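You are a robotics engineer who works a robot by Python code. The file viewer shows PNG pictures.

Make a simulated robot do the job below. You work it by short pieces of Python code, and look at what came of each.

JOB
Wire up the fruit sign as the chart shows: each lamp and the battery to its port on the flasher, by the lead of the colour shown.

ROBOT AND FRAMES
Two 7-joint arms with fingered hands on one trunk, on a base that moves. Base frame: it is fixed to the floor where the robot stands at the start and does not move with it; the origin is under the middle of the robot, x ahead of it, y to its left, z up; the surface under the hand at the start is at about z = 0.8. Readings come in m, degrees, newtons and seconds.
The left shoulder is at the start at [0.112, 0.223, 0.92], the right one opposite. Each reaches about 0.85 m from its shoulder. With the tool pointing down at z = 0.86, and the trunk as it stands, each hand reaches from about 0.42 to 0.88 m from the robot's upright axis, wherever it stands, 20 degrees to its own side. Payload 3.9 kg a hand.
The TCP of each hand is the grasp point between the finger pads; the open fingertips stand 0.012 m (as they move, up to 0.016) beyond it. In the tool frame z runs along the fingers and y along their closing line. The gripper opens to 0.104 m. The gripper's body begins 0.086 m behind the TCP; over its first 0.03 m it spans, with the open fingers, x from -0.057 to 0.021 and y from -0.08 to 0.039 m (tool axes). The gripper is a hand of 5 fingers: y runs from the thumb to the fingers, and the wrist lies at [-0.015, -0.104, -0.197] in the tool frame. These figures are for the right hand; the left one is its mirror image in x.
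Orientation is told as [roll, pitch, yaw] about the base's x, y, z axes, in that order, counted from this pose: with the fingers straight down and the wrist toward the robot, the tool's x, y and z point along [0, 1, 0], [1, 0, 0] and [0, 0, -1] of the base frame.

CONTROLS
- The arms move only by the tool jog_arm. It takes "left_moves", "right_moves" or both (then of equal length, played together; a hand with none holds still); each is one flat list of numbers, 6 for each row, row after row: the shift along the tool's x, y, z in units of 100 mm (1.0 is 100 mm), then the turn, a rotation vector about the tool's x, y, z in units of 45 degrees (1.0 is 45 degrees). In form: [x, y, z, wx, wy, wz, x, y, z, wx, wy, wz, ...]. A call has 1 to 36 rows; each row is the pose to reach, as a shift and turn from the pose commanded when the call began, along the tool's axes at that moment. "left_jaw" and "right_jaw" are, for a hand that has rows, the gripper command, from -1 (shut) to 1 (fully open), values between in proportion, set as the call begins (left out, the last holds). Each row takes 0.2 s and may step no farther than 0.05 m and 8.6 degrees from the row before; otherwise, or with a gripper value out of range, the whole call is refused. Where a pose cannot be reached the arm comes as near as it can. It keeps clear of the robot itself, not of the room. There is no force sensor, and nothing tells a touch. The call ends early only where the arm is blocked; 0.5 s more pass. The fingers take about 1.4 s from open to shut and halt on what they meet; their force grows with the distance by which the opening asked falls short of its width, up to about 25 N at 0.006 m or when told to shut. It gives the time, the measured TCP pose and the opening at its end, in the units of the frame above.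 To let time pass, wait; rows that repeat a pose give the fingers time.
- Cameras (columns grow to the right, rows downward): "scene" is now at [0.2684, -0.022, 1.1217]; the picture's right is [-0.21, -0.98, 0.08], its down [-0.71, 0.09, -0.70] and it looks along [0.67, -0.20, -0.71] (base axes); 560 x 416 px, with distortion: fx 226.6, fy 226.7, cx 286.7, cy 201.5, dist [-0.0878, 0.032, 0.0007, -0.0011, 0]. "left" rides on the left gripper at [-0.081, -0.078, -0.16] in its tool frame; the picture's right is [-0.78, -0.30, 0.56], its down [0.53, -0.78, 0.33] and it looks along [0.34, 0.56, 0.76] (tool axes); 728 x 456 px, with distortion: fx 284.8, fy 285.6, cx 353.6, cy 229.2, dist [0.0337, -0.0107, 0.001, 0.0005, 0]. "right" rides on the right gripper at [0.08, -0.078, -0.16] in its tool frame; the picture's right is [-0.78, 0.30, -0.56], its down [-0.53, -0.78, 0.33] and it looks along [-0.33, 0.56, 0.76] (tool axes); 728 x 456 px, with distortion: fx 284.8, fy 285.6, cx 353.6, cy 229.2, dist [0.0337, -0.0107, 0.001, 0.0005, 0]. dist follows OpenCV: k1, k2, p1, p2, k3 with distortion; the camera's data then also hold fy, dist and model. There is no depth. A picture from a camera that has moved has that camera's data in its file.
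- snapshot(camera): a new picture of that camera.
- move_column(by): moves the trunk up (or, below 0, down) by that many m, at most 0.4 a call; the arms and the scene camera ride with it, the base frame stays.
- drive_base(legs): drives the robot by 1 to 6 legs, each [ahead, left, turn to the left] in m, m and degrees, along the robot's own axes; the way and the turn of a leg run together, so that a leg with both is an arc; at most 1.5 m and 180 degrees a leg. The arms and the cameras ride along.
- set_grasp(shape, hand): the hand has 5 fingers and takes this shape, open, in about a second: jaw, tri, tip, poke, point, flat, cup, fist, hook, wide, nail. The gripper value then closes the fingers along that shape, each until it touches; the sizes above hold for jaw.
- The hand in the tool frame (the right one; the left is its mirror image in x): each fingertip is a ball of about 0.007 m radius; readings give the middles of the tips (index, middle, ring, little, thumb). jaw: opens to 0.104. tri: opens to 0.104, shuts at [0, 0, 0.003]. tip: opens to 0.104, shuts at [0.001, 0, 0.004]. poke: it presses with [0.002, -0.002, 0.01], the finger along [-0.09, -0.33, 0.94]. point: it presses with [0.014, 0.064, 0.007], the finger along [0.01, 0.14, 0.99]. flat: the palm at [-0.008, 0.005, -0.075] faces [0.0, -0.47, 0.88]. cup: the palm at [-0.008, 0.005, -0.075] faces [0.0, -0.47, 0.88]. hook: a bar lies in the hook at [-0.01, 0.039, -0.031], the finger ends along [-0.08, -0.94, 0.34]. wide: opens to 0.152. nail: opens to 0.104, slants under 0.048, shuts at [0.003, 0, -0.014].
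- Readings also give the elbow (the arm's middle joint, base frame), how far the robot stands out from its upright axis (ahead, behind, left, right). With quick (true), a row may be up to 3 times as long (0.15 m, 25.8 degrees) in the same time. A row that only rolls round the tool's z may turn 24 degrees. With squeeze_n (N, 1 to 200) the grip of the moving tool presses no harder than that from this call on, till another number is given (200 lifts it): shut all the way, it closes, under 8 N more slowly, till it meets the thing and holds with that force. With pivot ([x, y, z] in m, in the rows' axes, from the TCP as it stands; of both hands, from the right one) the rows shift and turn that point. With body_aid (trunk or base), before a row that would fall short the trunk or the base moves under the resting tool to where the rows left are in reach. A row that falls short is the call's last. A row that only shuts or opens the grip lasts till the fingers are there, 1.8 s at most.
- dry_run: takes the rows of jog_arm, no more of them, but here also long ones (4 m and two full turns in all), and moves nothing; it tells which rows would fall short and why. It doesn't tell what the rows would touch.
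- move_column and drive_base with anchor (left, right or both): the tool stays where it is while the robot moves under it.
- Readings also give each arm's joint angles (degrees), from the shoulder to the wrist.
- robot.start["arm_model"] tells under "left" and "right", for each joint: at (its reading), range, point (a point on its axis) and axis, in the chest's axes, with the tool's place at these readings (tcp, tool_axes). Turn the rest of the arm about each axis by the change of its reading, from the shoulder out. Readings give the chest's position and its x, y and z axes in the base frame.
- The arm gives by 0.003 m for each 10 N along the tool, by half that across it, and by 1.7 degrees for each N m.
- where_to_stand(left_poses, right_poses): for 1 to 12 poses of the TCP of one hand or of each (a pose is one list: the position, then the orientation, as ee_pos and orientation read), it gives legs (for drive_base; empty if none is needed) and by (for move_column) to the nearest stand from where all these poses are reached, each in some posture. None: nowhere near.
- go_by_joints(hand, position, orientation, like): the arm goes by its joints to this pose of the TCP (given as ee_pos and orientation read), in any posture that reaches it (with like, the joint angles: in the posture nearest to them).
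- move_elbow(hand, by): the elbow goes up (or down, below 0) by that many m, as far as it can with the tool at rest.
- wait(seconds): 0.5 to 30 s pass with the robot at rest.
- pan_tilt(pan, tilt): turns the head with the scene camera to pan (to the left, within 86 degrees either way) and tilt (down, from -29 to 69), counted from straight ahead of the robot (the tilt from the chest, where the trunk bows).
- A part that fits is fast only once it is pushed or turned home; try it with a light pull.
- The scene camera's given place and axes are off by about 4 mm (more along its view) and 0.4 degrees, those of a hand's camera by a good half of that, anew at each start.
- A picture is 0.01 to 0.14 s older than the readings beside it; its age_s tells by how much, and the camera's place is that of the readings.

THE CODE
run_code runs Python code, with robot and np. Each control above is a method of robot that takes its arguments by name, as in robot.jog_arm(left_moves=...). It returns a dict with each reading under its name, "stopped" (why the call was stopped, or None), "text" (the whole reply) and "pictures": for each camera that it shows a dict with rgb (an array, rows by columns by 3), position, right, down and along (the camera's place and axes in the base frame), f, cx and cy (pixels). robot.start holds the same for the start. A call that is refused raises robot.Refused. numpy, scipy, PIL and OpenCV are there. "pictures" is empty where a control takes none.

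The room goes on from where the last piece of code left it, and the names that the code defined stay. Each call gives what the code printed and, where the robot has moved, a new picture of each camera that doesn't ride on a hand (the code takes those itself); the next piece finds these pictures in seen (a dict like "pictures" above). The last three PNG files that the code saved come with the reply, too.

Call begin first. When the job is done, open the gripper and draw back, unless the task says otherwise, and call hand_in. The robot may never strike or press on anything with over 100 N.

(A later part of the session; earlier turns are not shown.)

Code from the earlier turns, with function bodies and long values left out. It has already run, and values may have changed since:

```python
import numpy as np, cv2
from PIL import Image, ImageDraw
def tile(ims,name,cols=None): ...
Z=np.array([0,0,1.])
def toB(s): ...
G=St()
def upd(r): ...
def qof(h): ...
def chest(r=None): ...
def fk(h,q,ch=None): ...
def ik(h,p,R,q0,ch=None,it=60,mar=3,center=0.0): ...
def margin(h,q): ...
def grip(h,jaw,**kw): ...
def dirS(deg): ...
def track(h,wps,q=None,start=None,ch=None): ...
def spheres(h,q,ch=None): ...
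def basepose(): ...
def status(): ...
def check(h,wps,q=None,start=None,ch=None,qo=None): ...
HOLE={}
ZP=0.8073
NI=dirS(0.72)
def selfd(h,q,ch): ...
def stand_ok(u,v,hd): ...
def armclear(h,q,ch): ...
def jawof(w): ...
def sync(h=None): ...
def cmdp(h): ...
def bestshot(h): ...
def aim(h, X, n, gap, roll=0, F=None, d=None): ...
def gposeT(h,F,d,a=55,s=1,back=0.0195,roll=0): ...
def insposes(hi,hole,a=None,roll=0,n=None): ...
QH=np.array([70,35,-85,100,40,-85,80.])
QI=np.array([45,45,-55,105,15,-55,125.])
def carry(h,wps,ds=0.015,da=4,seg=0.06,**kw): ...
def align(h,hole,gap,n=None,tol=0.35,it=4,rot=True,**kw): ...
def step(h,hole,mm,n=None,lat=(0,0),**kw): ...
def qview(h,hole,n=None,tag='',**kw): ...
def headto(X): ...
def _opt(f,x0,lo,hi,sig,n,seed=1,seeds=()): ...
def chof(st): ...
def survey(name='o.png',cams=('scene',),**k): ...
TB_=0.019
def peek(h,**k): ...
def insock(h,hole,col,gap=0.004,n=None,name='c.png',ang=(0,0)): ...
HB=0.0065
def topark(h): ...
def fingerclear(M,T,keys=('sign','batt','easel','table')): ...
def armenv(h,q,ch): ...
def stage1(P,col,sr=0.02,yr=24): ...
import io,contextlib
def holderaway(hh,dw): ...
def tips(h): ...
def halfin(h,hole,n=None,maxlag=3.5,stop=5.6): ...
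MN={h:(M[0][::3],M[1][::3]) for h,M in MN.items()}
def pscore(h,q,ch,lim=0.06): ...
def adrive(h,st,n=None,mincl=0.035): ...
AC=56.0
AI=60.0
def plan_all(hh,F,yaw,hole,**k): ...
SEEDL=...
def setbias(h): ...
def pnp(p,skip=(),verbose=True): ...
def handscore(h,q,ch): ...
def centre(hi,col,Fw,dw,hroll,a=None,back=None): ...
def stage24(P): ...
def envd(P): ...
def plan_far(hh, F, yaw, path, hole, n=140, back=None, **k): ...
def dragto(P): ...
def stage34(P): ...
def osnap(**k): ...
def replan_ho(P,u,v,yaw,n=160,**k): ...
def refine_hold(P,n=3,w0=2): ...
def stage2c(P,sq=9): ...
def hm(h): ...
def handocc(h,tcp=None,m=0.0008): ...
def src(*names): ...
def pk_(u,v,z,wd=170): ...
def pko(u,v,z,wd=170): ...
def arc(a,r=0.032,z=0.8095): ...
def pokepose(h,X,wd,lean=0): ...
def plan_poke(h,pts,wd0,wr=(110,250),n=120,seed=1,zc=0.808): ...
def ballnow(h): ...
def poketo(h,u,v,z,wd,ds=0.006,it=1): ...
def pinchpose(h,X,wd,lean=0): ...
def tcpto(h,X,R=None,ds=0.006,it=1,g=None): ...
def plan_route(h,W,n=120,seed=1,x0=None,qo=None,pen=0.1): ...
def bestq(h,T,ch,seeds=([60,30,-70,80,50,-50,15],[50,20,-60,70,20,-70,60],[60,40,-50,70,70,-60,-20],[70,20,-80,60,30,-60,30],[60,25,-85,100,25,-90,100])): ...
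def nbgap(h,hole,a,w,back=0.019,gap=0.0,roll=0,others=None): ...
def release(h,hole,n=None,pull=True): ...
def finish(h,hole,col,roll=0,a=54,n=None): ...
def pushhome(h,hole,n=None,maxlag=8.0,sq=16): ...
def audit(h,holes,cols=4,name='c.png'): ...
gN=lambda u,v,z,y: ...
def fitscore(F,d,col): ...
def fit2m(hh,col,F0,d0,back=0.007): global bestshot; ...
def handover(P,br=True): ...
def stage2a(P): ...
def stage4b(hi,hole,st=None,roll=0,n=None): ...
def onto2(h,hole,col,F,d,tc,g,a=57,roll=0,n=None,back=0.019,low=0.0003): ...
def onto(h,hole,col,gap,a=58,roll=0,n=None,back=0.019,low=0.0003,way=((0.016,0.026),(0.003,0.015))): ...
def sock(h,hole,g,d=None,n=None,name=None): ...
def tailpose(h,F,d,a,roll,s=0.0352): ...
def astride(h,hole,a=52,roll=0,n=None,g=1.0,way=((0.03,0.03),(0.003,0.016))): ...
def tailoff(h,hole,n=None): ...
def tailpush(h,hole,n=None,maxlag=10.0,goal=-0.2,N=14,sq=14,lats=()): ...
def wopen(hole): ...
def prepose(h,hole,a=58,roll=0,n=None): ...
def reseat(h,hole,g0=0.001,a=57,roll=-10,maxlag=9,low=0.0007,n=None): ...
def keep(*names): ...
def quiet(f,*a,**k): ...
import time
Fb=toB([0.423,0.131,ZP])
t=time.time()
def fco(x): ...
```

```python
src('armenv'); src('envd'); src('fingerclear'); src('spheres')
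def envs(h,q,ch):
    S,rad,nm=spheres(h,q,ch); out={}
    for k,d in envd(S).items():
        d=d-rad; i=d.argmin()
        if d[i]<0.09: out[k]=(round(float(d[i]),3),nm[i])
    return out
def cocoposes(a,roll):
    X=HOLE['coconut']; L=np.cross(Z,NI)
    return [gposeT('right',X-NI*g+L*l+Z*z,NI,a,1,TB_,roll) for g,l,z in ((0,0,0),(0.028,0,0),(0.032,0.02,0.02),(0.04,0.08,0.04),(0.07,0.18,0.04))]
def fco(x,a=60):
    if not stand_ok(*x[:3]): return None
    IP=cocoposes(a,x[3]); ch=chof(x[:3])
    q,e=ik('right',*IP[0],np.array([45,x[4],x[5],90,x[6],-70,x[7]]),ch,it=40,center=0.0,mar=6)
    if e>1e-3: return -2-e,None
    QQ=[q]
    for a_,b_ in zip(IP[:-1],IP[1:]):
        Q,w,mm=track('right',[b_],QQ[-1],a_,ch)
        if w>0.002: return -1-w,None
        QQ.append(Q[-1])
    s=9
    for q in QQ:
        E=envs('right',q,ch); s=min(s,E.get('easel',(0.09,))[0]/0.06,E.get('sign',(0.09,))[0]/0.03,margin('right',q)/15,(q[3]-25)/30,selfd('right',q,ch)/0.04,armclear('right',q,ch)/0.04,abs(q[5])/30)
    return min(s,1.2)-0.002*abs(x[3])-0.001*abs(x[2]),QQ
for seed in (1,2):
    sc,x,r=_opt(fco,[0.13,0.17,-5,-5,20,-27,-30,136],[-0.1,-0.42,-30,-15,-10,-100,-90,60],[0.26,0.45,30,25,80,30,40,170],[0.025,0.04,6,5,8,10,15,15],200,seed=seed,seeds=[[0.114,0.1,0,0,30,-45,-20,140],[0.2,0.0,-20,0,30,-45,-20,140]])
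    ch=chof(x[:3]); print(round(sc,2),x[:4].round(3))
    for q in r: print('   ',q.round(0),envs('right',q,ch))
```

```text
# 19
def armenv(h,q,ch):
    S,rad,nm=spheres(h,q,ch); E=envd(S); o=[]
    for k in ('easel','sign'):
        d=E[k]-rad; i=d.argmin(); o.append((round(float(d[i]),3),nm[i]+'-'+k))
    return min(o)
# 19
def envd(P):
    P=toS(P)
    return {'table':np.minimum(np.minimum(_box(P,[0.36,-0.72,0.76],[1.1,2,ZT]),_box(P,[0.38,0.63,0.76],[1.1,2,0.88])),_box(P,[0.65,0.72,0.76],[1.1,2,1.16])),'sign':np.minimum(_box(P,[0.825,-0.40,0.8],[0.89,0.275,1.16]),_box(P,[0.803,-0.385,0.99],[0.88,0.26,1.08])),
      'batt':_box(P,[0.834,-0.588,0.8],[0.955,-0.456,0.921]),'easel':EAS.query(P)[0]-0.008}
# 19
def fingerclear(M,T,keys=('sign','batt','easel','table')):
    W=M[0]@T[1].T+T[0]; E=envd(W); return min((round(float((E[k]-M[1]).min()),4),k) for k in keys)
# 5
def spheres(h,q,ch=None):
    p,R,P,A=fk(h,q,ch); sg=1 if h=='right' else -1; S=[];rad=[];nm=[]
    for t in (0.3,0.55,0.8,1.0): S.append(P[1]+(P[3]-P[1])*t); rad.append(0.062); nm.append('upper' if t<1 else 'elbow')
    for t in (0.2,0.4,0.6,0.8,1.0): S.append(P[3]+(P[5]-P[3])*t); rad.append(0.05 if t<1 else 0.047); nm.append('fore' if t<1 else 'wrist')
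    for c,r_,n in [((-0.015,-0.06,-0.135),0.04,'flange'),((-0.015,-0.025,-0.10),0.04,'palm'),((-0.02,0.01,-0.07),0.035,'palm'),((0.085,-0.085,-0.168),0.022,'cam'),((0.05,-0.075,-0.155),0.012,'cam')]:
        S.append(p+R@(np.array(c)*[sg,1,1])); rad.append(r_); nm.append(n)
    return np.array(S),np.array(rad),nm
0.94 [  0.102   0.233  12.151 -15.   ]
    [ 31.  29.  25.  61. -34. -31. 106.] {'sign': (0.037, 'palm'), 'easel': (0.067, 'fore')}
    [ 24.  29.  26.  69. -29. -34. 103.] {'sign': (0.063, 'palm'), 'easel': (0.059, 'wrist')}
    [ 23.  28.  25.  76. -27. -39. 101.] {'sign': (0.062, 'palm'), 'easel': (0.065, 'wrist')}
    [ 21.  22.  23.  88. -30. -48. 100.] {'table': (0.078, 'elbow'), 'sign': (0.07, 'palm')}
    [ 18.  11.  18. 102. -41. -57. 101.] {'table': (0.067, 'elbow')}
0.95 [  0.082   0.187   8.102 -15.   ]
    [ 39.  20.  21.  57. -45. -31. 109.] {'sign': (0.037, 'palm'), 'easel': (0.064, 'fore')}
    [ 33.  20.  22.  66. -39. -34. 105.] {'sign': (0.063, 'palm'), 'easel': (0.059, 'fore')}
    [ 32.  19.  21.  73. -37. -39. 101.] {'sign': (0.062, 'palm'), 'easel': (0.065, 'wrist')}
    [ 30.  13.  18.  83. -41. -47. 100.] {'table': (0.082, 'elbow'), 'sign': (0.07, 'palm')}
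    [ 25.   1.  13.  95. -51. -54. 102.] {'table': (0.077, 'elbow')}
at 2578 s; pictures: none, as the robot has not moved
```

```python
t=time.time()
P=plan_far('left',Fb,150,[(0.45,0.11,0.87,125),(0.53,0.05,0.89,80)],'coconut',seeds=SEEDL+[[0.0,0.05,-10,0.53,0.05,0.89,75,22],[0.0,0.1,-20,0.53,0.05,0.89,75,22]],wyaw=0.008)
print(time.time()-t)
```

```text
handover stand [ 0.03   0.066 -1.246] at [0.53  0.05  0.885] yaw 80 hroll 20 score 0.94
     left [ 65.  19. -84.  95.  28. -75.  72.] (0.109, 'palm-table')
     left [ 61.  17. -87.  89.  23. -69.  73.] (0.059, 'palm-table')
     left [ 64.  18. -85.  94.  27. -74.  72.] (0.099, 'palm-table')
     left [ 71.  13. -79.  81.  54. -83.  57.] (0.129, 'palm-table')
     right [  5.  36. -31. 111. -45.  -5. 116.] (0.09, 'wrist-table')
     right [ 10.  24. -35. 100. -49.  -3. 113.] (0.054, 'wrist-table')
carry: stand [ 0.03   0.066 -1.246] roll 0 mid [ 0.591 -0.095  0.937] 30 score -0.27
     right [ 15.  19. -27. 116. -21. -67. 116.] (0.135, 'palm-easel')
     right [ 15.  19. -27. 116. -21. -67. 116.] (0.135, 'palm-easel')
     right [ 41.  20. -14.  72. -24. -59. 124.] (0.009, 'wrist-easel')
     right [ 60.  13. -18.  33. -34. -43. 136.] (0.017, 'fore-easel')
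pick stand [ 0.043 -0.147  3.589] score 0.84 [  76.   44. -113.  114.   37.  -93.  141.]
    go [  80.   46. -111.  119.   41.  -97.  139.] 1.21 (0.311, 'cam-easel') [0.28 0.31 1.15]
    go [  86.   48. -114.  122.   35.  -84.  119.] 1.47 (0.294, 'cam-easel') [0.27 0.32 1.17]
    drive [  80.   16. -106.  107.   45. -101.  132.] 0.91 (0.294, 'cam-easel') [0.37 0.35 1.13]
    go [  86.   13. -100.   81.   69.  -69.   65.] 1.94 (0.213, 'palm-sign') [0.38 0.34 1.16]
22.700486660003662
at 2578 s; pictures: none, as the robot has not moved
```

```python
t=time.time()
P=plan_far('left',Fb,150,[(0.45,0.11,0.87,125),(0.54,0.05,0.89,62)],'coconut',seeds=SEEDL+[[0.03,0.066,-1,0.54,0.05,0.89,62,22],[0.03,0.0,10,0.54,0.05,0.89,62,22],[0.0,0.1,-20,0.53,0.05,0.89,65,22]],wyaw=0.012)
print(time.time()-t)
```

```text
handover stand [ 0.04   0.166 -1.246] at [0.54  0.05  0.885] yaw 62 hroll 20 score 0.91
     left [ 66.   6. -84.  82.  33. -65.  55.] (0.109, 'palm-table')
     left [ 62.   5. -87.  76.  29. -59.  55.] (0.059, 'palm-table')
     left [ 65.   6. -85.  80.  32. -64.  55.] (0.099, 'palm-table')
     left [ 73.  -3. -80.  64.  57. -77.  39.] (0.129, 'palm-table')
     right [ -8.  42. -26. 119. -67. -24. 138.] (0.092, 'flange-table')
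     right [  2.  32. -32. 108. -69. -21. 136.] (0.06, 'wrist-table')
carry: stand [ 0.04   0.129 -1.246] roll 0 mid [ 0.61  -0.091  0.931] 50 score -0.27
     right [ 29.  59. -44. 107.   9. -31. 128.] (0.114, 'palm-easel')
     right [ 29.  54. -44. 109.   6. -37. 128.] (0.114, 'palm-easel')
     right [ 46.  38. -35.  70.  -8. -57. 138.] (0.009, 'wrist-easel')
     right [ 64.  23. -39.  30. -16. -39. 141.] (0.019, 'fore-easel')
pick stand [ 0.039 -0.118  0.86 ] score 0.84 [  82.   39. -120.  114.   43.  -92.  149.]
    go [  86.   41. -118.  119.   46.  -96.  147.] 1.3 (0.311, 'cam-easel') [0.31 0.31 1.17]
    go [  93.   43. -122.  123.   38.  -84.  128.] 1.42 (0.294, 'cam-easel') [0.31 0.32 1.2 ]
    drive [  83.   -3. -109.   93.   53. -100.  137.] 1.01 (0.294, 'cam-easel') [0.39 0.35 1.15]
    go [  86.   -3. -102.   64.   76.  -64.   45.] 1.31 (0.201, 'palm-sign') [0.39 0.34 1.16]
23.441962480545044
at 2578 s; pictures: none, as the robot has not moved
```

```python
src('sdrive'); 
topark('left'); stage1(P,'brown',0.02,24); keep('c.png'); status()
```

```text
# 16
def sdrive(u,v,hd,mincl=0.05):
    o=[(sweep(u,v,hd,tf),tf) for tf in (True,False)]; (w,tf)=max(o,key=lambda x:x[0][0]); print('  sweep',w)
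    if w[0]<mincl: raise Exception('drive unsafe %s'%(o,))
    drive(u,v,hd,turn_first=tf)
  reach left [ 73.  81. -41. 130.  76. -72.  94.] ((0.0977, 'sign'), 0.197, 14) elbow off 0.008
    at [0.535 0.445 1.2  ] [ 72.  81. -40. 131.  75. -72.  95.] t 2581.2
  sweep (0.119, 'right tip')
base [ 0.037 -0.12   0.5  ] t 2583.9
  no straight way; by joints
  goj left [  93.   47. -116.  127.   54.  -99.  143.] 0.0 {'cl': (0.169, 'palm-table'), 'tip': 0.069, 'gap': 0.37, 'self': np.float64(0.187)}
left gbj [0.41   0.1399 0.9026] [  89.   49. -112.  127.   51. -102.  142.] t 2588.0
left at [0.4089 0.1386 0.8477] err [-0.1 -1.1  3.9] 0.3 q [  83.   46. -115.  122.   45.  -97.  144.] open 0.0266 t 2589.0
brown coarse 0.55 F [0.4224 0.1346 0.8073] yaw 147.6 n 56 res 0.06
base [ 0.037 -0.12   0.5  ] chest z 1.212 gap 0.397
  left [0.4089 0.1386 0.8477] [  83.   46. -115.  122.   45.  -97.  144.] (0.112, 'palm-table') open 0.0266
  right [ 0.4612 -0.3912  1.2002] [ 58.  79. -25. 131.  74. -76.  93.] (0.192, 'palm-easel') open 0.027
at 2589 s; pictures: scene, c.png
```

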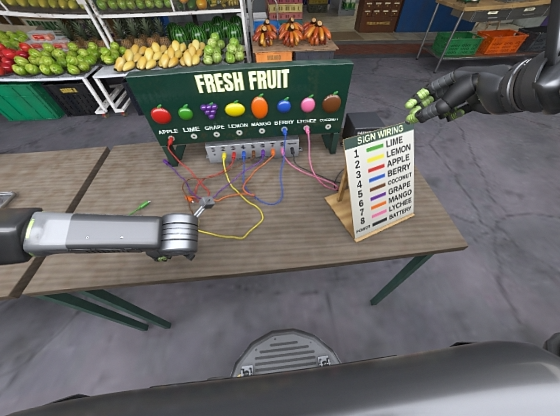

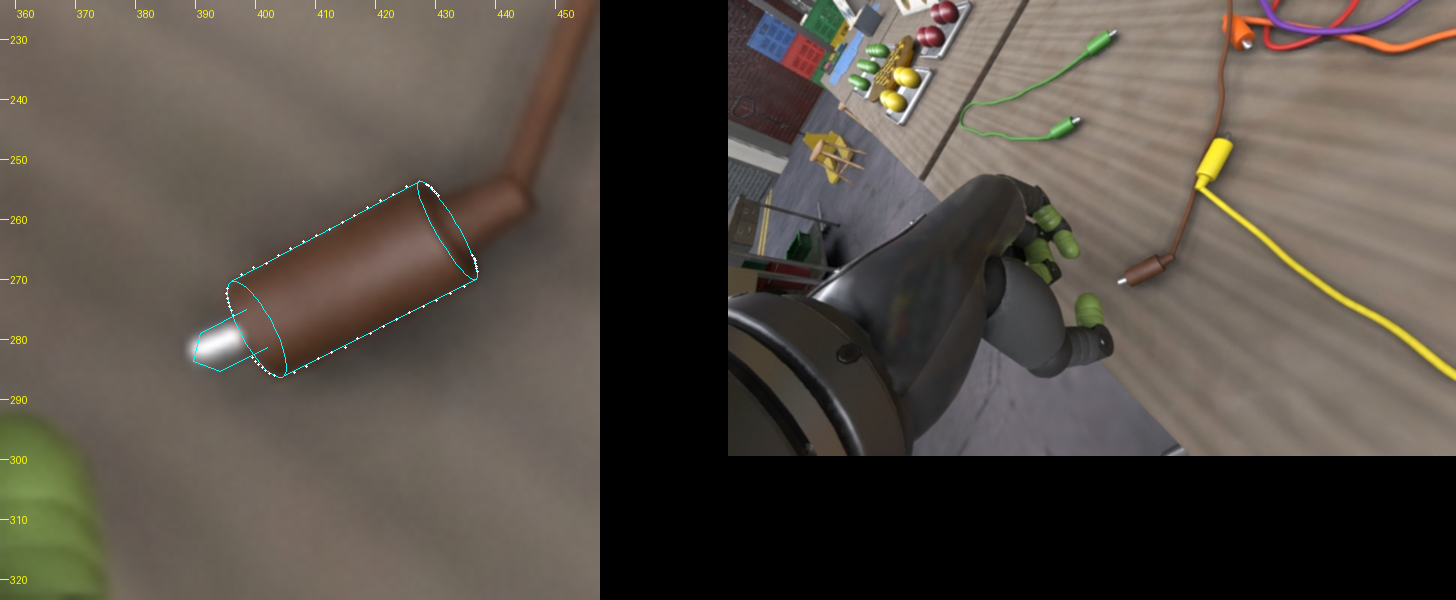

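```python
dragto(P); keep('pick.png'); status()
```

```text
near: F [0.4228 0.1342 0.8073] 147.1 res 0.04 n 55 off [ 1.6  1.2 -1. ]
  closed: heights -0.4 -0.7 open 0.0089 back 5.5 res 0.05 n 35
  inhand dx [-0.1  0.  -0.1] rot [0.1 0.8] n 43 res 0.04 open 0.0089
  carry check {'q': array([  81.9402,   42.493 , -115.5078,  116.615 ,   45.4214,  -95.0665,  143.821 ]), 'err': np.float64(0.0), 'mar': 20, 'cl': (0.099, 'palm-table'), 'gap': 0.394}
  inhand dx [-0.1  0.  -0.1] rot [-1.   1.6] n 43 res 0.05 open 0.0089
  t 2596.2 [  81.   42. -115.  117.   45.  -96.  144.]
  carry check {'q': array([  87.5939,   45.0139, -118.4161,  119.8985,   37.7743,  -83.4022,  123.5613]), 'err': np.float64(0.0), 'mar': 23, 'cl': (0.106, 'palm-table'), 'gap': 0.363}
  inhand dx [-0.1  0.  -0.1] rot [-0.8  1.5] n 43 res 0.05 open 0.0089
  t 2598.5 [  88.   45. -118.  121.   38.  -84.  124.]
  base [ 0.037 -0.026  0.1  ] [  85.   29. -114.  116.   44.  -92.  131.] pred [  86.   29. -113.  118.   43.  -95.  132.] (0.293, 'cam-easel') tcp [0.45  0.106 0.858] 
  base [ 0.04   0.071 -0.6  ] [  82.   14. -109.  107.   49.  -98.  134.] pred [  84.   13. -109.  108.   49. -100.  136.] (0.293, 'cam-easel') tcp [0.451 0.105 0.857] 
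  base [ 0.042  0.167 -1.3  ] [  80.   -2. -106.   92.   51. -101.  134.] pred [  81.   -3. -106.   92.   51. -102.  135.] (0.291, 'cam-easel') tcp [0.452 0.104 0.857] 
  carry check {'q': array([ 82.5959,  -2.6391, -99.2818,  62.0209,  75.1511, -65.4536,  42.7925]), 'err': np.float64(0.0001), 'mar': 20, 'cl': (0.125, 'palm-table'), 'gap': 0.121}
  inhand dx [-0.3 -0.8  0.3] rot [-0.1  2.2] n 43 res 0.05 open 0.0078
  inhand dx [-0.3 -0.8  0.4] rot [-0.4  2.4] n 43 res 0.06 open 0.0078
  inhand dx [-0.2 -0.8  0.3] rot [0.1 3. ] n 42 res 0.06 open 0.0078
  t 2613.5 [ 81.  -2. -96.  63.  71. -68.  43.]
base [ 0.042  0.167 -1.3  ] chest z 1.2076 gap 0.12
  left [0.5336 0.0493 0.8726] [ 81.  -2. -96.  63.  71. -68.  43.] (0.131, 'palm-table') open 0.0078
  right [ 0.4559 -0.1212  1.2008] [ 60.  78. -25. 131.  75. -77.  93.] (0.205, 'palm-easel') open 0.027
at 2614 s; pictures: scene, pick.png
```

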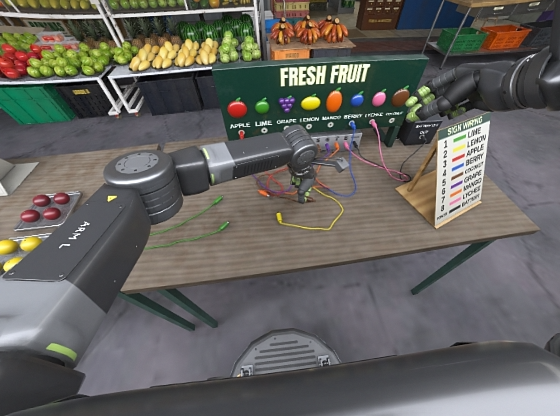

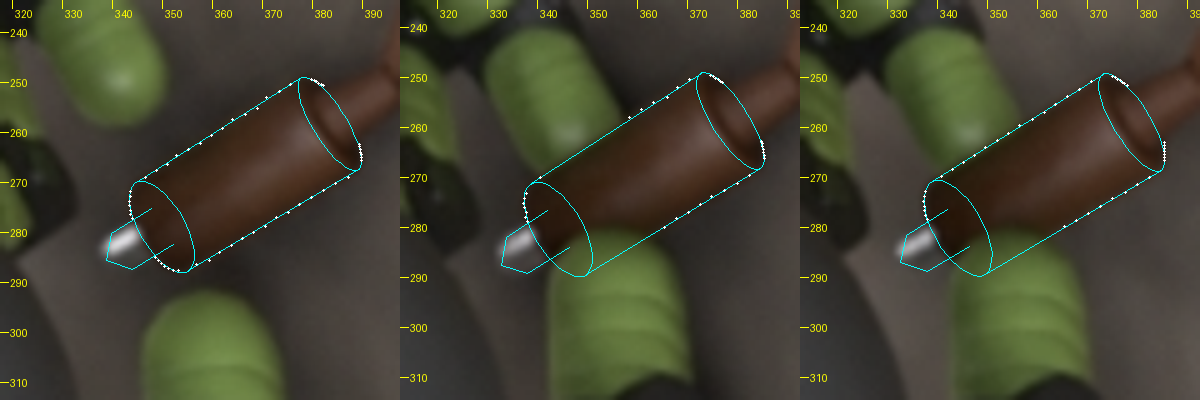

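```python
P['st']=P['st2']; handover(P); keep('c.png'); Image.fromarray(bestshot('left')['rgb']).save('l.png'); status()
```

```text
inhand dx [-0.2 -0.8  0.3] rot [-0.3  3.2] n 41 res 0.07 open 0.0078
  bring gap 30.0
  reach right [ -1.  49. -33. 125. -52. -32. 130.] ((0.132, 'flange-table'), -0.0, 8) elbow off 0.012
    at [ 0.481 -0.008  0.953] [ -1.  48. -34. 125. -53. -32. 131.] t 2617.0
  starts [([29.8, 18.5], np.float64(0.8)), ([29.8, 18.5], np.float64(1.0)), ([29.8, 19.4], np.float64(1.3)), ([29.7, 17.7], np.float64(0.2))]
  fit2m F [0.5374 0.0507 0.8872] yaw 61.1 pitch 1.3 [29.8, 19.4]
  gap 24.6
   near back 44.3 up -15.7 y -0.6 a 56.2 yaw -0.2 idx [ 8.6 20.1  4.3] mid [-8.8 20.6  4.6] th [ -1.1 -20.4   3.2] t 2620.1
  gap 6.3
  spread of estimates [0.3 0.1 0.4]
   fine back 19.0 up -0.4 y -0.5 a 56.0 yaw 0.1 idx [ 8.6 20.1  4.3] mid [-8.8 20.6  4.6] th [ -1.1 -20.4   3.2] t 2621.9
base [ 0.042  0.167 -1.3  ] chest z 1.2084 gap -0.044
  left [0.5336 0.0495 0.8726] [ 81.  -2. -96.  63.  71. -68.  43.] (0.132, 'palm-table') open 0.0079
  right [0.5262 0.0312 0.8879] [  3.  32. -35. 107. -70. -25. 138.] (0.06, 'flange-table') open 0.027
at 2622 s; pictures: scene, c.png, l.png
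```

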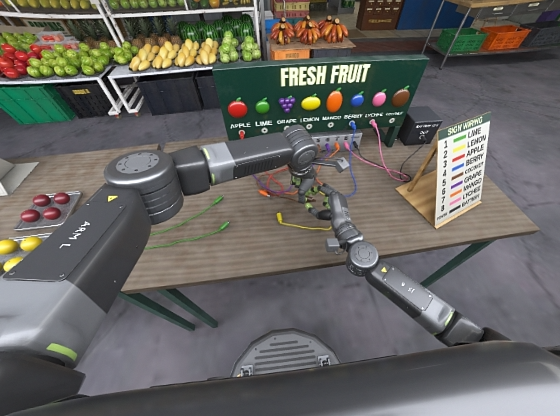

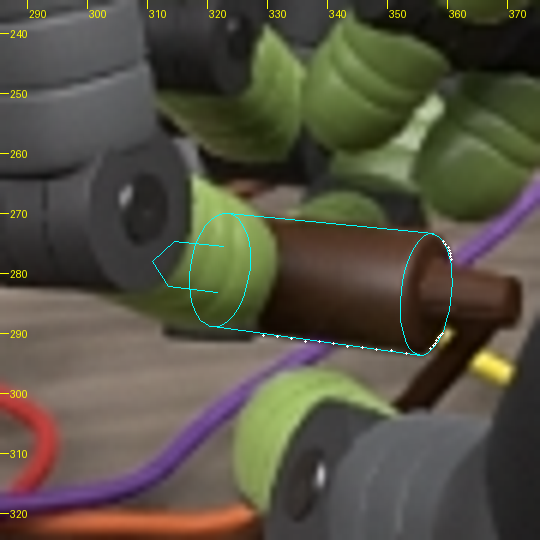

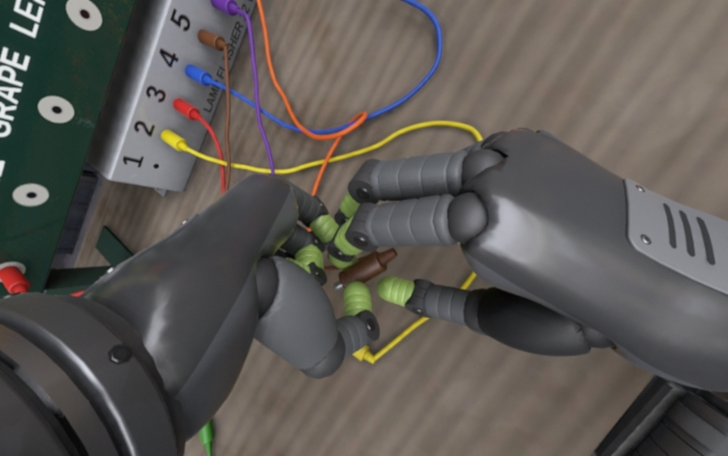

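```python
stage2c(P); holderaway('left',P['dw']); peek('right').save('r.png'); keep('c.png','r.png'); status(); print(G.held['right']['a'])
```

```text
closed idx [7.7 8.4 4.1] mid [-9.7 10.5  4.6] th [  0.  -13.6   3.5] t 2623.9
   free back 21.5 up -2.7 y 0.3 a 57.8 yaw -0.9 idx [9.3 7.3 3.8] mid [-8.9  9.6  4.1] th [  0.7 -13.2   3. ] t 2627.5
   free back 20.6 up -3.8 y 1.0 a 58.9 yaw -1.0 idx [9.3 7.3 3.8] mid [-8.8  9.2  4.2] th [  0.7 -13.2   3. ] t 2628.2
  inhand dx [-1.   0.2 -0.1] rot [-0.5 -1. ] n 26 res 0.06 open 0.0048
   more back 20.6 up -3.8 y 1.2 a 58.7 yaw -1.7 idx [9.3 7.3 3.8] mid [-8.8  9.2  4.2] th [  0.7 -13.2   3. ] t 2628.7
   more back 19.8 up -1.8 y 0.7 a 62.4 yaw -2.1 idx [9.3 7.3 3.8] mid [-8.8  9.2  4.2] th [  0.7 -13.2   3. ] t 2629.3
  inhand dx [-0.4  0.  -0. ] rot [-0.7 -0. ] n 30 res 0.08 open 0.0048
  reach left [ 98.  84. -69. 130.  77. -68.  95.] ((0.1779, 'sign'), 0.181, 14) elbow off 0.028
    at [0.465 0.429 1.197] [ 95.  85. -65. 131.  77. -68.  95.] t 2634.5
  inhand dx [-0.6 -0.3  0.2] rot [-0.7 -0.2] n 27 res 0.1 open 0.0048
base [ 0.042  0.167 -1.3  ] chest z 1.21 gap 0.421
  left [0.4648 0.4287 1.1974] [ 95.  85. -65. 131.  77. -68.  95.] (0.316, 'palm-table') open 0.0275
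  right [0.5256 0.0322 0.8895] [  3.  32. -35. 106. -71. -24. 139.] (0.062, 'flange-table') open 0.0048
59.42384851066035
at 2635 s; pictures: scene, r.png
```

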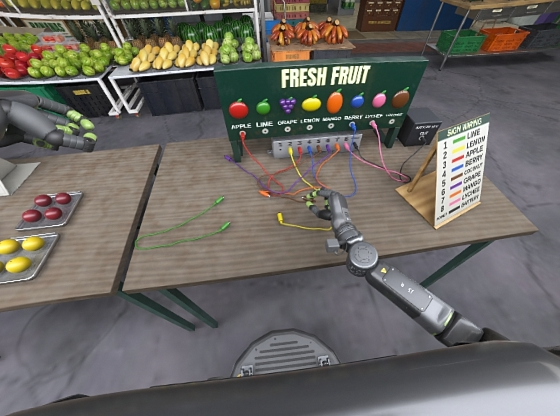

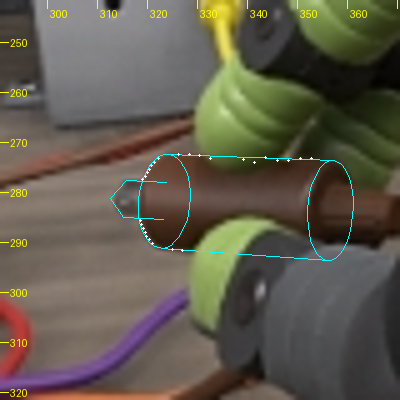

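```python
H=G.held['right']; L_=np.cross(Z,NI); Xc=HOLE['coconut']
def cway(roll):
    return [aim('right',Xc+L_*l+Z*z,NI,g,roll) for g,l,z in ((0.085,0.18,0.04),(0.05,0.08,0.04),(0.034,0.02,0.02),(0.028,0,0),(0,0,0))]
def esc(q,ch):
    E=envs('right',q,ch); return min(E.get('easel',(0.09,))[0]/0.06,E.get('sign',(0.09,))[0]/0.03,E.get('table',(0.09,))[0]/0.05,margin('right',q)/12,(q[3]-25)/25,selfd('right',q,ch)/0.04,armclear('right',q,ch)/0.04)
def fco2(x):
    if not stand_ok(*x[:3]): return None
    st1=np.array(basepose()); ch=chof(st1); mid=aim('right',toB([0.64,-0.05,0.94]),dirS(25),0,x[3]*0.5)
    Q,w,mm=track('right',[mid],qof('right'),cmdp('right'),ch); q=Q[-1]; QQ=[q]; s=9
    for t in (0.33,0.66,1):
        ch=chof(st1+(x[:3]-st1)*t); q,e=ik('right',*mid,q,ch,it=20,mar=0); s=min(s,esc(q,ch))
    QQ.append(q); p=mid
    for w_ in cway(x[3]):
        Q,w,mm=track('right',[w_],q,p,ch)
        if w>0.002: return -1-w,None
        s=min([s]+[esc(y,ch) for y in Q[::2]+[Q[-1]]]); q=Q[-1]; QQ.append(q); p=w_
    return min(s,1.2)-0.003*abs(x[3]),QQ
sc,x,r=_opt(fco2,[0.09,0.2,10,-12],[-0.1,-0.1,-30,-15],[0.26,0.45,35,10],[0.025,0.04,6,4],80,seeds=[[0.13,0.22,0,-12],[0.15,0.28,-5,-12]])
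ch=chof(x[:3]); print(round(sc,2),x.round(3))
for q in r: print('   ',q.round(0),envs('right',q,ch))
```

```text
0.79 [  0.062   0.236  12.466 -15.   ]
    [ 20.  22. -27. 109. -27. -66. 119.] {}
    [ -6.  42.  -4. 123. -20. -64. 130.] {}
    [ 20.  38.  -8.  97. -30. -74. 128.] {}
    [ 23.  44.  -4.  81. -24. -59. 128.] {'sign': (0.081, 'palm')}
    [ 27.  46.  -5.  66. -24. -47. 131.] {'sign': (0.065, 'palm'), 'easel': (0.061, 'fore')}
    [ 30.  45.  -5.  58. -27. -41. 134.] {'sign': (0.063, 'palm'), 'easel': (0.05, 'fore')}
    [ 39.  43.  -8.  47. -32. -36. 135.] {'sign': (0.037, 'palm'), 'easel': (0.058, 'fore')}
at 2635 s; pictures: none, as the robot has not moved
```

```python
RL=-13
carry('right',[aim('right',toB([0.64,-0.05,0.94]),dirS(25),0,RL*0.5)],seg=0.08)
adrive('right',(0.075,0.236,11),mincl=0.04); peek('right')
carry('right',cway(RL)[:1],seg=0.07)
headto(toB([0.68,-0.1,0.82])); survey(u0=0.42,u1=0.95,v0=-0.45,v1=0.35,res=0.0007); keep('o.png'); status(); print(envs('right',qof('right'),chest()))
```

```text
carry check {'q': array([ 20.1877,  21.6442, -28.068 , 105.8281, -25.2807, -65.1119, 119.7422]), 'err': np.float64(0.0001), 'mar': 35, 'cl': (0.076, 'flange-table'), 'gap': 0.387}
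  inhand dx [-0.6 -0.2  0.1] rot [-0.7 -0.3] n 25 res 0.1 open 0.0048
  inhand dx [-0.8 -0.3  0.1] rot [-0.4 -0.5] n 26 res 0.08 open 0.0048
  t 2639.1 [ 20.  22. -28. 107. -26. -66. 120.]
  base [0.058 0.197 4.7  ] [ 10.  32. -20. 116. -22. -66. 123.] pred [ 10.  33. -18. 118. -22. -67. 123.] (0.187, 'palm-easel') tcp [ 0.618 -0.06   0.947] 
  base [ 0.073  0.234 11.   ] [ -6.  42.  -6. 123. -19. -64. 129.] pred [ -6.  43.  -5. 124. -19. -65. 130.] (0.187, 'palm-easel') tcp [ 0.618 -0.062  0.946] 
  inhand dx [-0.6  0.1 -0.1] rot [-0.3  0.6] n 28 res 0.12 open 0.0056
  carry check {'q': array([ 19.8173,  36.8034,  -9.611 ,  96.3391, -27.8738, -74.3327, 126.4272]), 'err': np.float64(0.0), 'mar': 27, 'cl': (0.124, 'elbow-table'), 'gap': 0.483}
  inhand dx [-0.8  0.1 -0.1] rot [-0.1 -0.2] n 26 res 0.07 open 0.0056
  inhand dx [-1.6  0.1 -0. ] rot [-1.3  0.7] n 28 res 0.13 open 0.006
  inhand dx [-1.5 -0.  -0. ] rot [-0.2 -1.8] n 25 res 0.18 open 0.006
  t 2647.7 [ 20.  37.  -9.  97. -28. -75. 126.]
base [ 0.073  0.234 11.   ] chest z 1.2073 gap 0.483
  left [0.4334 0.5843 1.1955] [ 95.  85. -65. 131.  77. -68.  95.] (0.271, 'palm-table') open 0.0275
  right [ 0.7215 -0.169   0.9795] [ 20.  37.  -9.  97. -28. -75. 126.] (0.125, 'elbow-table') open 0.006
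{}
at 2649 s; pictures: scene, o.png
```

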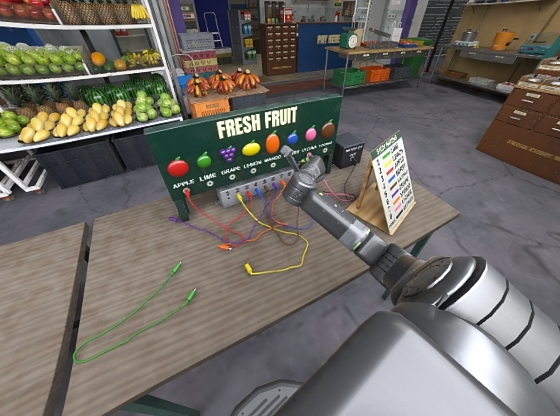

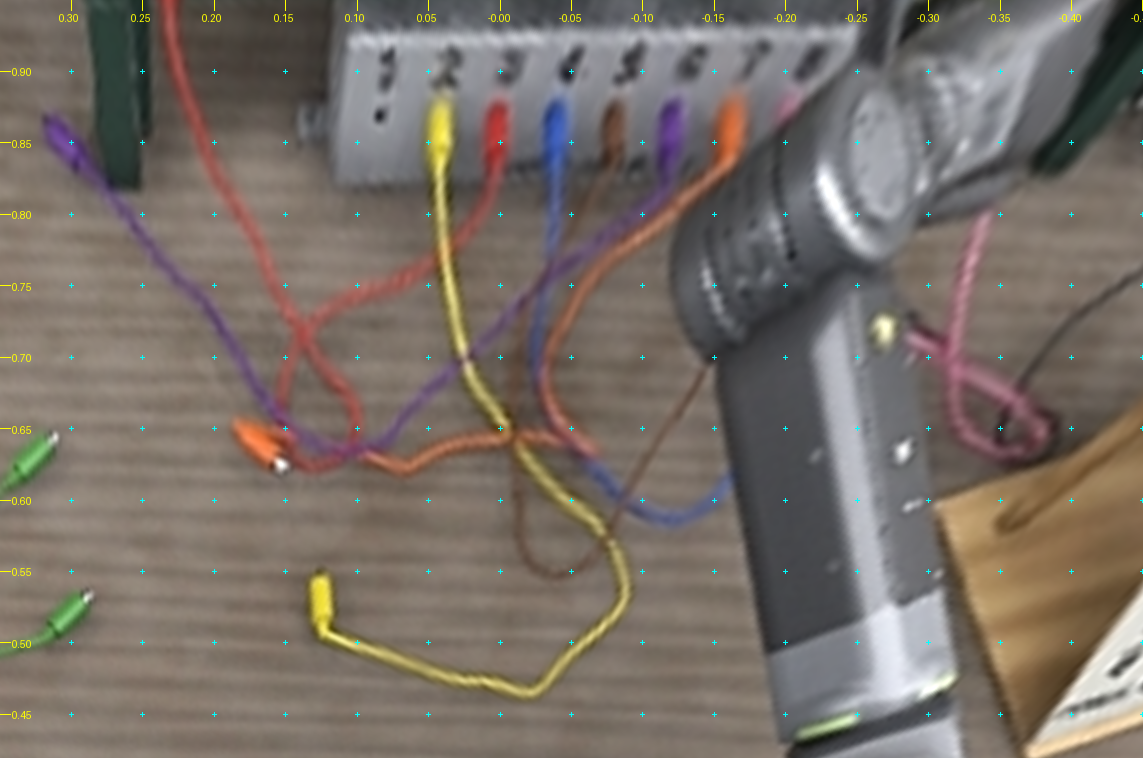

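```python
W=cway(RL)
carry('right',W[1:2],seg=0.08); print(envs('right',qof('right'),chest()),qof('right').round(0))
r=upd(robot.move_elbow(hand='right',by=-0.05)); sync(); print(r['stopped'],envs('right',qof('right'),chest()),qof('right').round(0))
c=check('right',W[2:4]); print(c,envs('right',c['q'],chest()))
headto(toB([0.68,-0.25,0.9])); keep()
```

```text
carry check {'q': array([ 25.036 ,  41.8124,  -6.2933,  79.5319, -23.724 , -61.1102, 127.5953]), 'err': np.float64(0.0), 'mar': 44, 'cl': (0.096, 'palm-easel'), 'gap': 0.485}
  inhand dx [-1.6  0.2 -0. ] rot [-1.5  1. ] n 28 res 0.11 open 0.006
  inhand dx [-1.9 -0.   0. ] rot [-0.4 -0.7] n 26 res 0.05 open 0.0048
  t 2652.9 [ 25.  42.  -5.  80. -24. -61. 127.]
{'sign': (0.084, 'palm')} [ 25.  42.  -5.  80. -24. -61. 127.]
None {'sign': (0.083, 'palm')} [ 27.  23.  18.  80. -35. -51. 105.]
{'q': array([ 33.6127,  29.3555,  19.3856,  56.2176, -37.6408, -34.5174, 112.4095]), 'err': np.float64(0.0001), 'mar': 48, 'cl': (0.066, 'fore-easel'), 'gap': 0.469} {'sign': (0.062, 'palm'), 'easel': (0.066, 'fore')}
at 2655 s; pictures: scene
```

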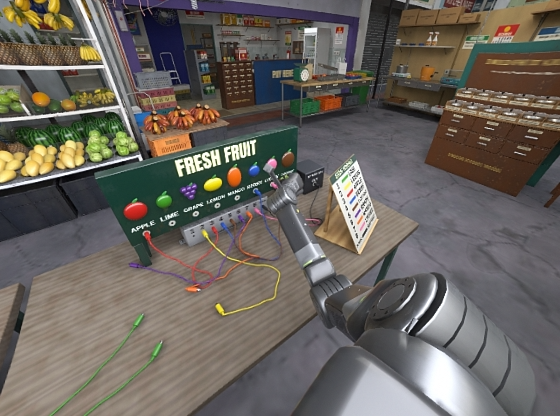

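```python
W=cway(RL)
carry('right',W[2:4],seg=0.08); print(envs('right',qof('right'),chest()),qof('right').round(0))
with contextlib.redirect_stdout(io.StringIO()): align('right','coconut',0.019,NI,it=1); e=align('right','coconut',0.013,NI,it=3,tol=0.45)
G.sims=[]; qview('right','coconut',NI,tag='aligned'); tile([G.sims[-1],Image.fromarray(bestshot('right')['rgb'])],'c.png'); keep('c.png'); print(envs('right',qof('right'),chest()),tips('right'))
```

```text
carry check {'q': array([ 33.2596,  29.923 ,  19.1726,  56.3071, -35.5841, -33.7281, 110.9544]), 'err': np.float64(0.0001), 'mar': 49, 'cl': (0.063, 'wrist-easel'), 'gap': 0.47}
  inhand dx [-1.   0.4 -0.1] rot [-1.7  0.9] n 28 res 0.07 open 0.0049
  inhand dx [-0.9  0.4 -0.1] rot [-2.2  0.9] n 27 res 0.09 open 0.0049
  t 2658.0 [ 33.  29.  21.  57. -37. -33. 111.]
{'sign': (0.063, 'palm'), 'easel': (0.062, 'wrist')} [ 33.  29.  21.  57. -37. -33. 111.]
   aligned gap 14.2 tip [0.4 0.4] dir [-0.9 -0. ] lag [ 0.1  0.2 -2.1] slip [-1.7  0.4 -0.1] [-1.9  0.9] holes 2 n 27 open 0.0061
{'sign': (0.052, 'palm'), 'easel': (0.064, 'fore')} idx [8.9 6.7 4.8] mid [-9.   9.   4.5] th [  1.2 -12.3   2.9] t 2660.6
at 2661 s; pictures: scene, c.png
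```

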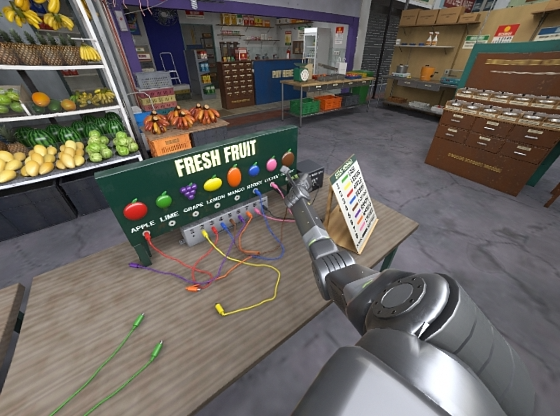

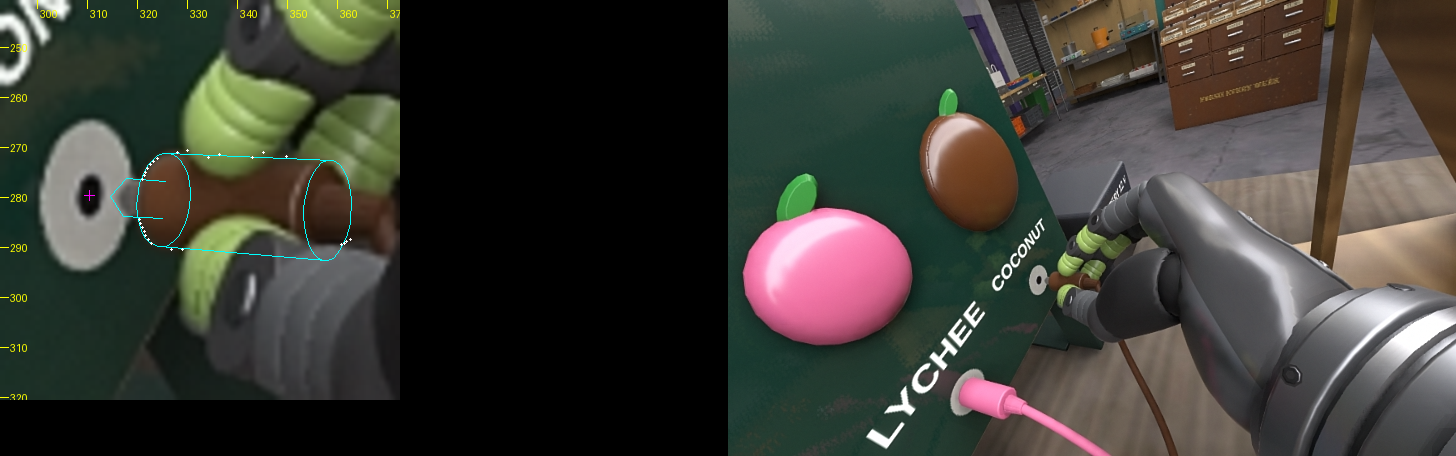

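```python
ok=halfin('right','coconut'); print(ok); keep('c.png')
```

```text
start gap 14.1 tip [0.3 0.2] dir [-0.9 -0.4] lag [ 0.1  0.2 -2.1] slip [-1.6  0.4 -0.1] [-2.3  0.9] holes 2 n 27 open 0.0061
   +1.2 gap 11.6 tip [-0.5  0.6] dir [-0.6 -0.2] lag [ 0.9 -0.8 -1.7] slip [-1.3  0.4 -0.2] [-2.   0.5] holes 2 n 25 open 0.006
   +1.2 gap 10.3 tip [0.2 0.4] dir [-0.1  0.2] lag [ 1.6 -0.6 -1.8] slip [-1.8  0.2 -0.1] [-1.5  0.2] holes 2 n 26 open 0.006
   +1.2 gap 10.1 tip [-0.1 -0.4] dir [-0.  0.] lag [ 0.6 -0.9 -2.4] slip [-1.7  0.2 -0.1] [-1.5  0. ] holes 2 n 29 open 0.006
   +1.2 gap 8.6 tip [0.2 0.9] dir [-0.3  1. ] lag [ 1.1 -0.7 -1.6] slip [-2.   0.1 -0. ] [-0.8  0.5] holes 2 n 26 open 0.006
   +1.2 gap 7.5 tip [1.1 1.5] dir [ 1.9 -0.6] lag [ 0.9 -0.9 -0.2] slip [-1.9  0.   0. ] [-1.7 -1.9] holes 2 n 29 open 0.0061
   +1.5 gap 7.5 tip [1.3 1.5] dir [ 3.1 -1.4] lag [-0.4 -1.3  0.3] slip [-2.1 -0.  -0. ] [-2.3 -3.3] holes 2 n 31 open 0.0061
   +1.5 gap 7.0 tip [1.3 1.5] dir [ 3.3 -2.4] lag [-1.2 -1.4  0.9] slip [-2.3 -0.1  0. ] [-3.2 -3.6] holes 2 n 31 open 0.0061
   +1.5 gap 6.2 tip [1.2 1.4] dir [ 3.3 -2.4] lag [-1.8 -1.5  0.7] slip [-2.3 -0.1  0.1] [-3.3 -3.7] holes 2 n 28 open 0.006
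   +1.5 gap 5.7 tip [1.  1.4] dir [ 2.8 -2.3] lag [-2.7 -1.5  0.7] slip [-2.5 -0.1  0.1] [-3.2 -3.3] holes 2 n 29 open 0.006
   +1.5 gap 5.5 tip [1.2 1.4] dir [ 2.7 -0.9] lag [-4.  -1.3  0.1] slip [-2.4 -0.1  0.1] [-1.8 -2.8] holes 2 n 27 open 0.006
True
at 2667 s; pictures: scene, c.png
```

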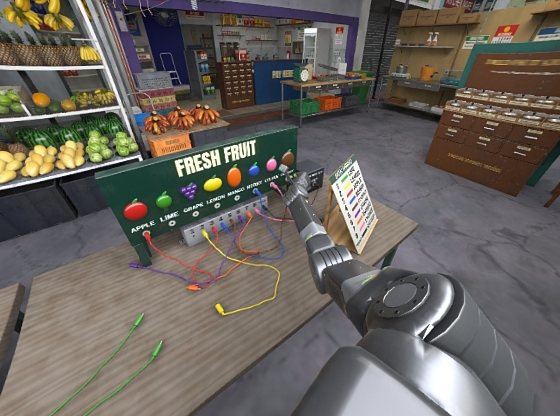

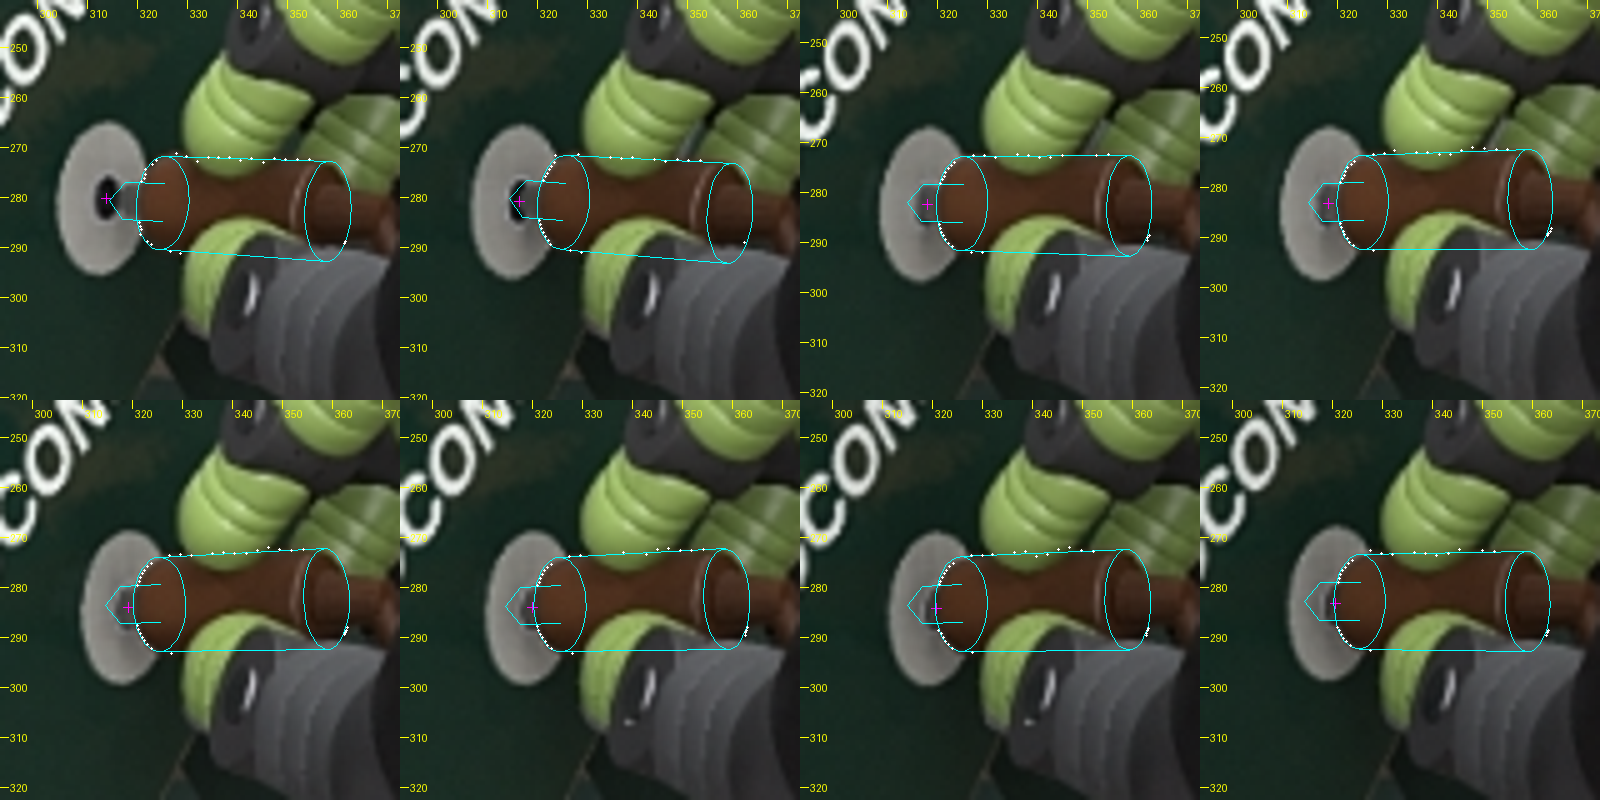

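```python
L=step('right','coconut',-1.0,NI,(1.0,0.0))
ok=pushhome('right','coconut',maxlag=9); print(ok,tips('right')); keep('c.png')
```

```text
-1.0 gap 5.6 tip [1.3 1.3] dir [ 3.  -1.4] lag [-3.  -2.3  0.2] slip [-2.5 -0.1  0. ] [-2.3 -3.2] holes 2 n 27 open 0.006
   +1.5 gap 4.2 tip [0.7 0.5] dir [ 3.  -1.6] lag [-4.4 -3.7 -0.1] slip [-1.2 -0.5  0.3] [-2.4 -3.4] holes 2 n 30 open 0.0049
   +1.5 gap 4.1 tip [0.7 0.5] dir [ 2.6 -2. ] lag [-5.6 -3.9  0.3] slip [-1.4 -0.5  0.4] [-2.9 -3.1] holes 2 n 29 open 0.005
   +1.5 gap 4.1 tip [0.8 0.8] dir [ 2.2 -1.1] lag [-6.6 -3.8  0.2] slip [-2.  -0.4  0.3] [-2.1 -2.6] holes 2 n 30 open 0.0058
   +1.5 gap 3.8 tip [0.8 0.6] dir [ 2.3 -2. ] lag [-7.6 -4.1  0.7] slip [-2.1 -0.5  0.4] [-3.  -2.8] holes 2 n 30 open 0.0053
   +1.5 gap 4.2 tip [1.2 1. ] dir [ 2.1 -1.7] lag [-7.2 -3.9  1.2] slip [-4.5 -0.6  0.5] [-2.7 -2.6] holes 2 n 26 open 0.0062
   +1.5 gap 4.0 tip [1.8 1.1] dir [ 4.  -2.8] lag [-6.6 -4.   1.6] slip [-6.3 -0.2  0.2] [-3.6 -4.8] holes 2 n 23 open 0.0047
   +1.5 gap 3.9 tip [1.8 0.8] dir [ 4.6 -4. ] lag [-7.7 -4.8  2.1] slip [-6.6 -0.3  0.3] [-4.5 -5.7] holes 2 n 23 open 0.0046
  too much lag, slip or drift
  NOT home
False idx [7.6 2.8 3. ] mid [-8.7  8.8  3.7] th [ -0.5 -11.6   3.5] t 2672.1
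at 2672 s; pictures: scene, c.png
```

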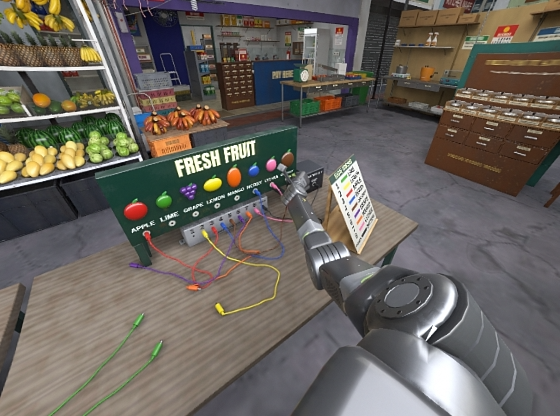

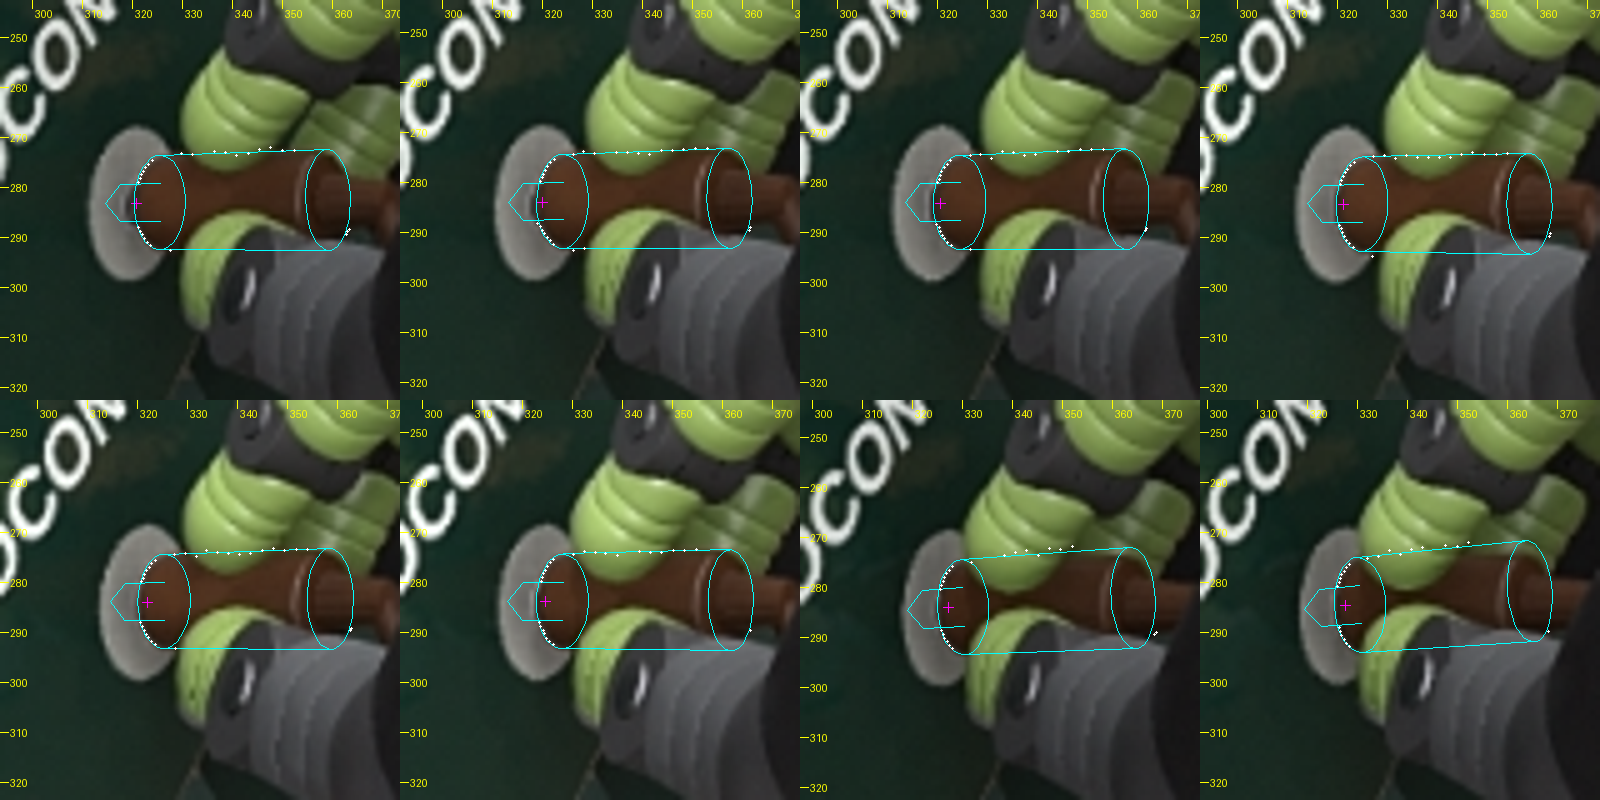

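```python
L=G.last; L=step('right','coconut',-6.5,NI,(-3.5,0.8))
grip('right',jawof(0.025)); G.held.pop('right',None)
F,d,tc,g=insock('right','coconut','brown',0.004,NI,name='s.png'); keep('s.png'); print(tips('right'))
```

```text
-6.5 gap 4.9 tip [0.8 3.4] dir [0.3 1.9] lag [-0.2  0.3  0.9] slip [-8.7  0.6 -0.2] [-0.   0.2] holes 2 n 15 open 0.0057
  in socket coconut gap 3.5 tilt(left,up) [0.3 1.5] off [0.1 0.1] n 52 res 0.1 holes 2
idx [ 9.2 19.   3.2] mid [-8.8 19.8  4.3] th [  0.1 -19.6   2.7] t 2675.2
at 2675 s; pictures: scene, s.png
```

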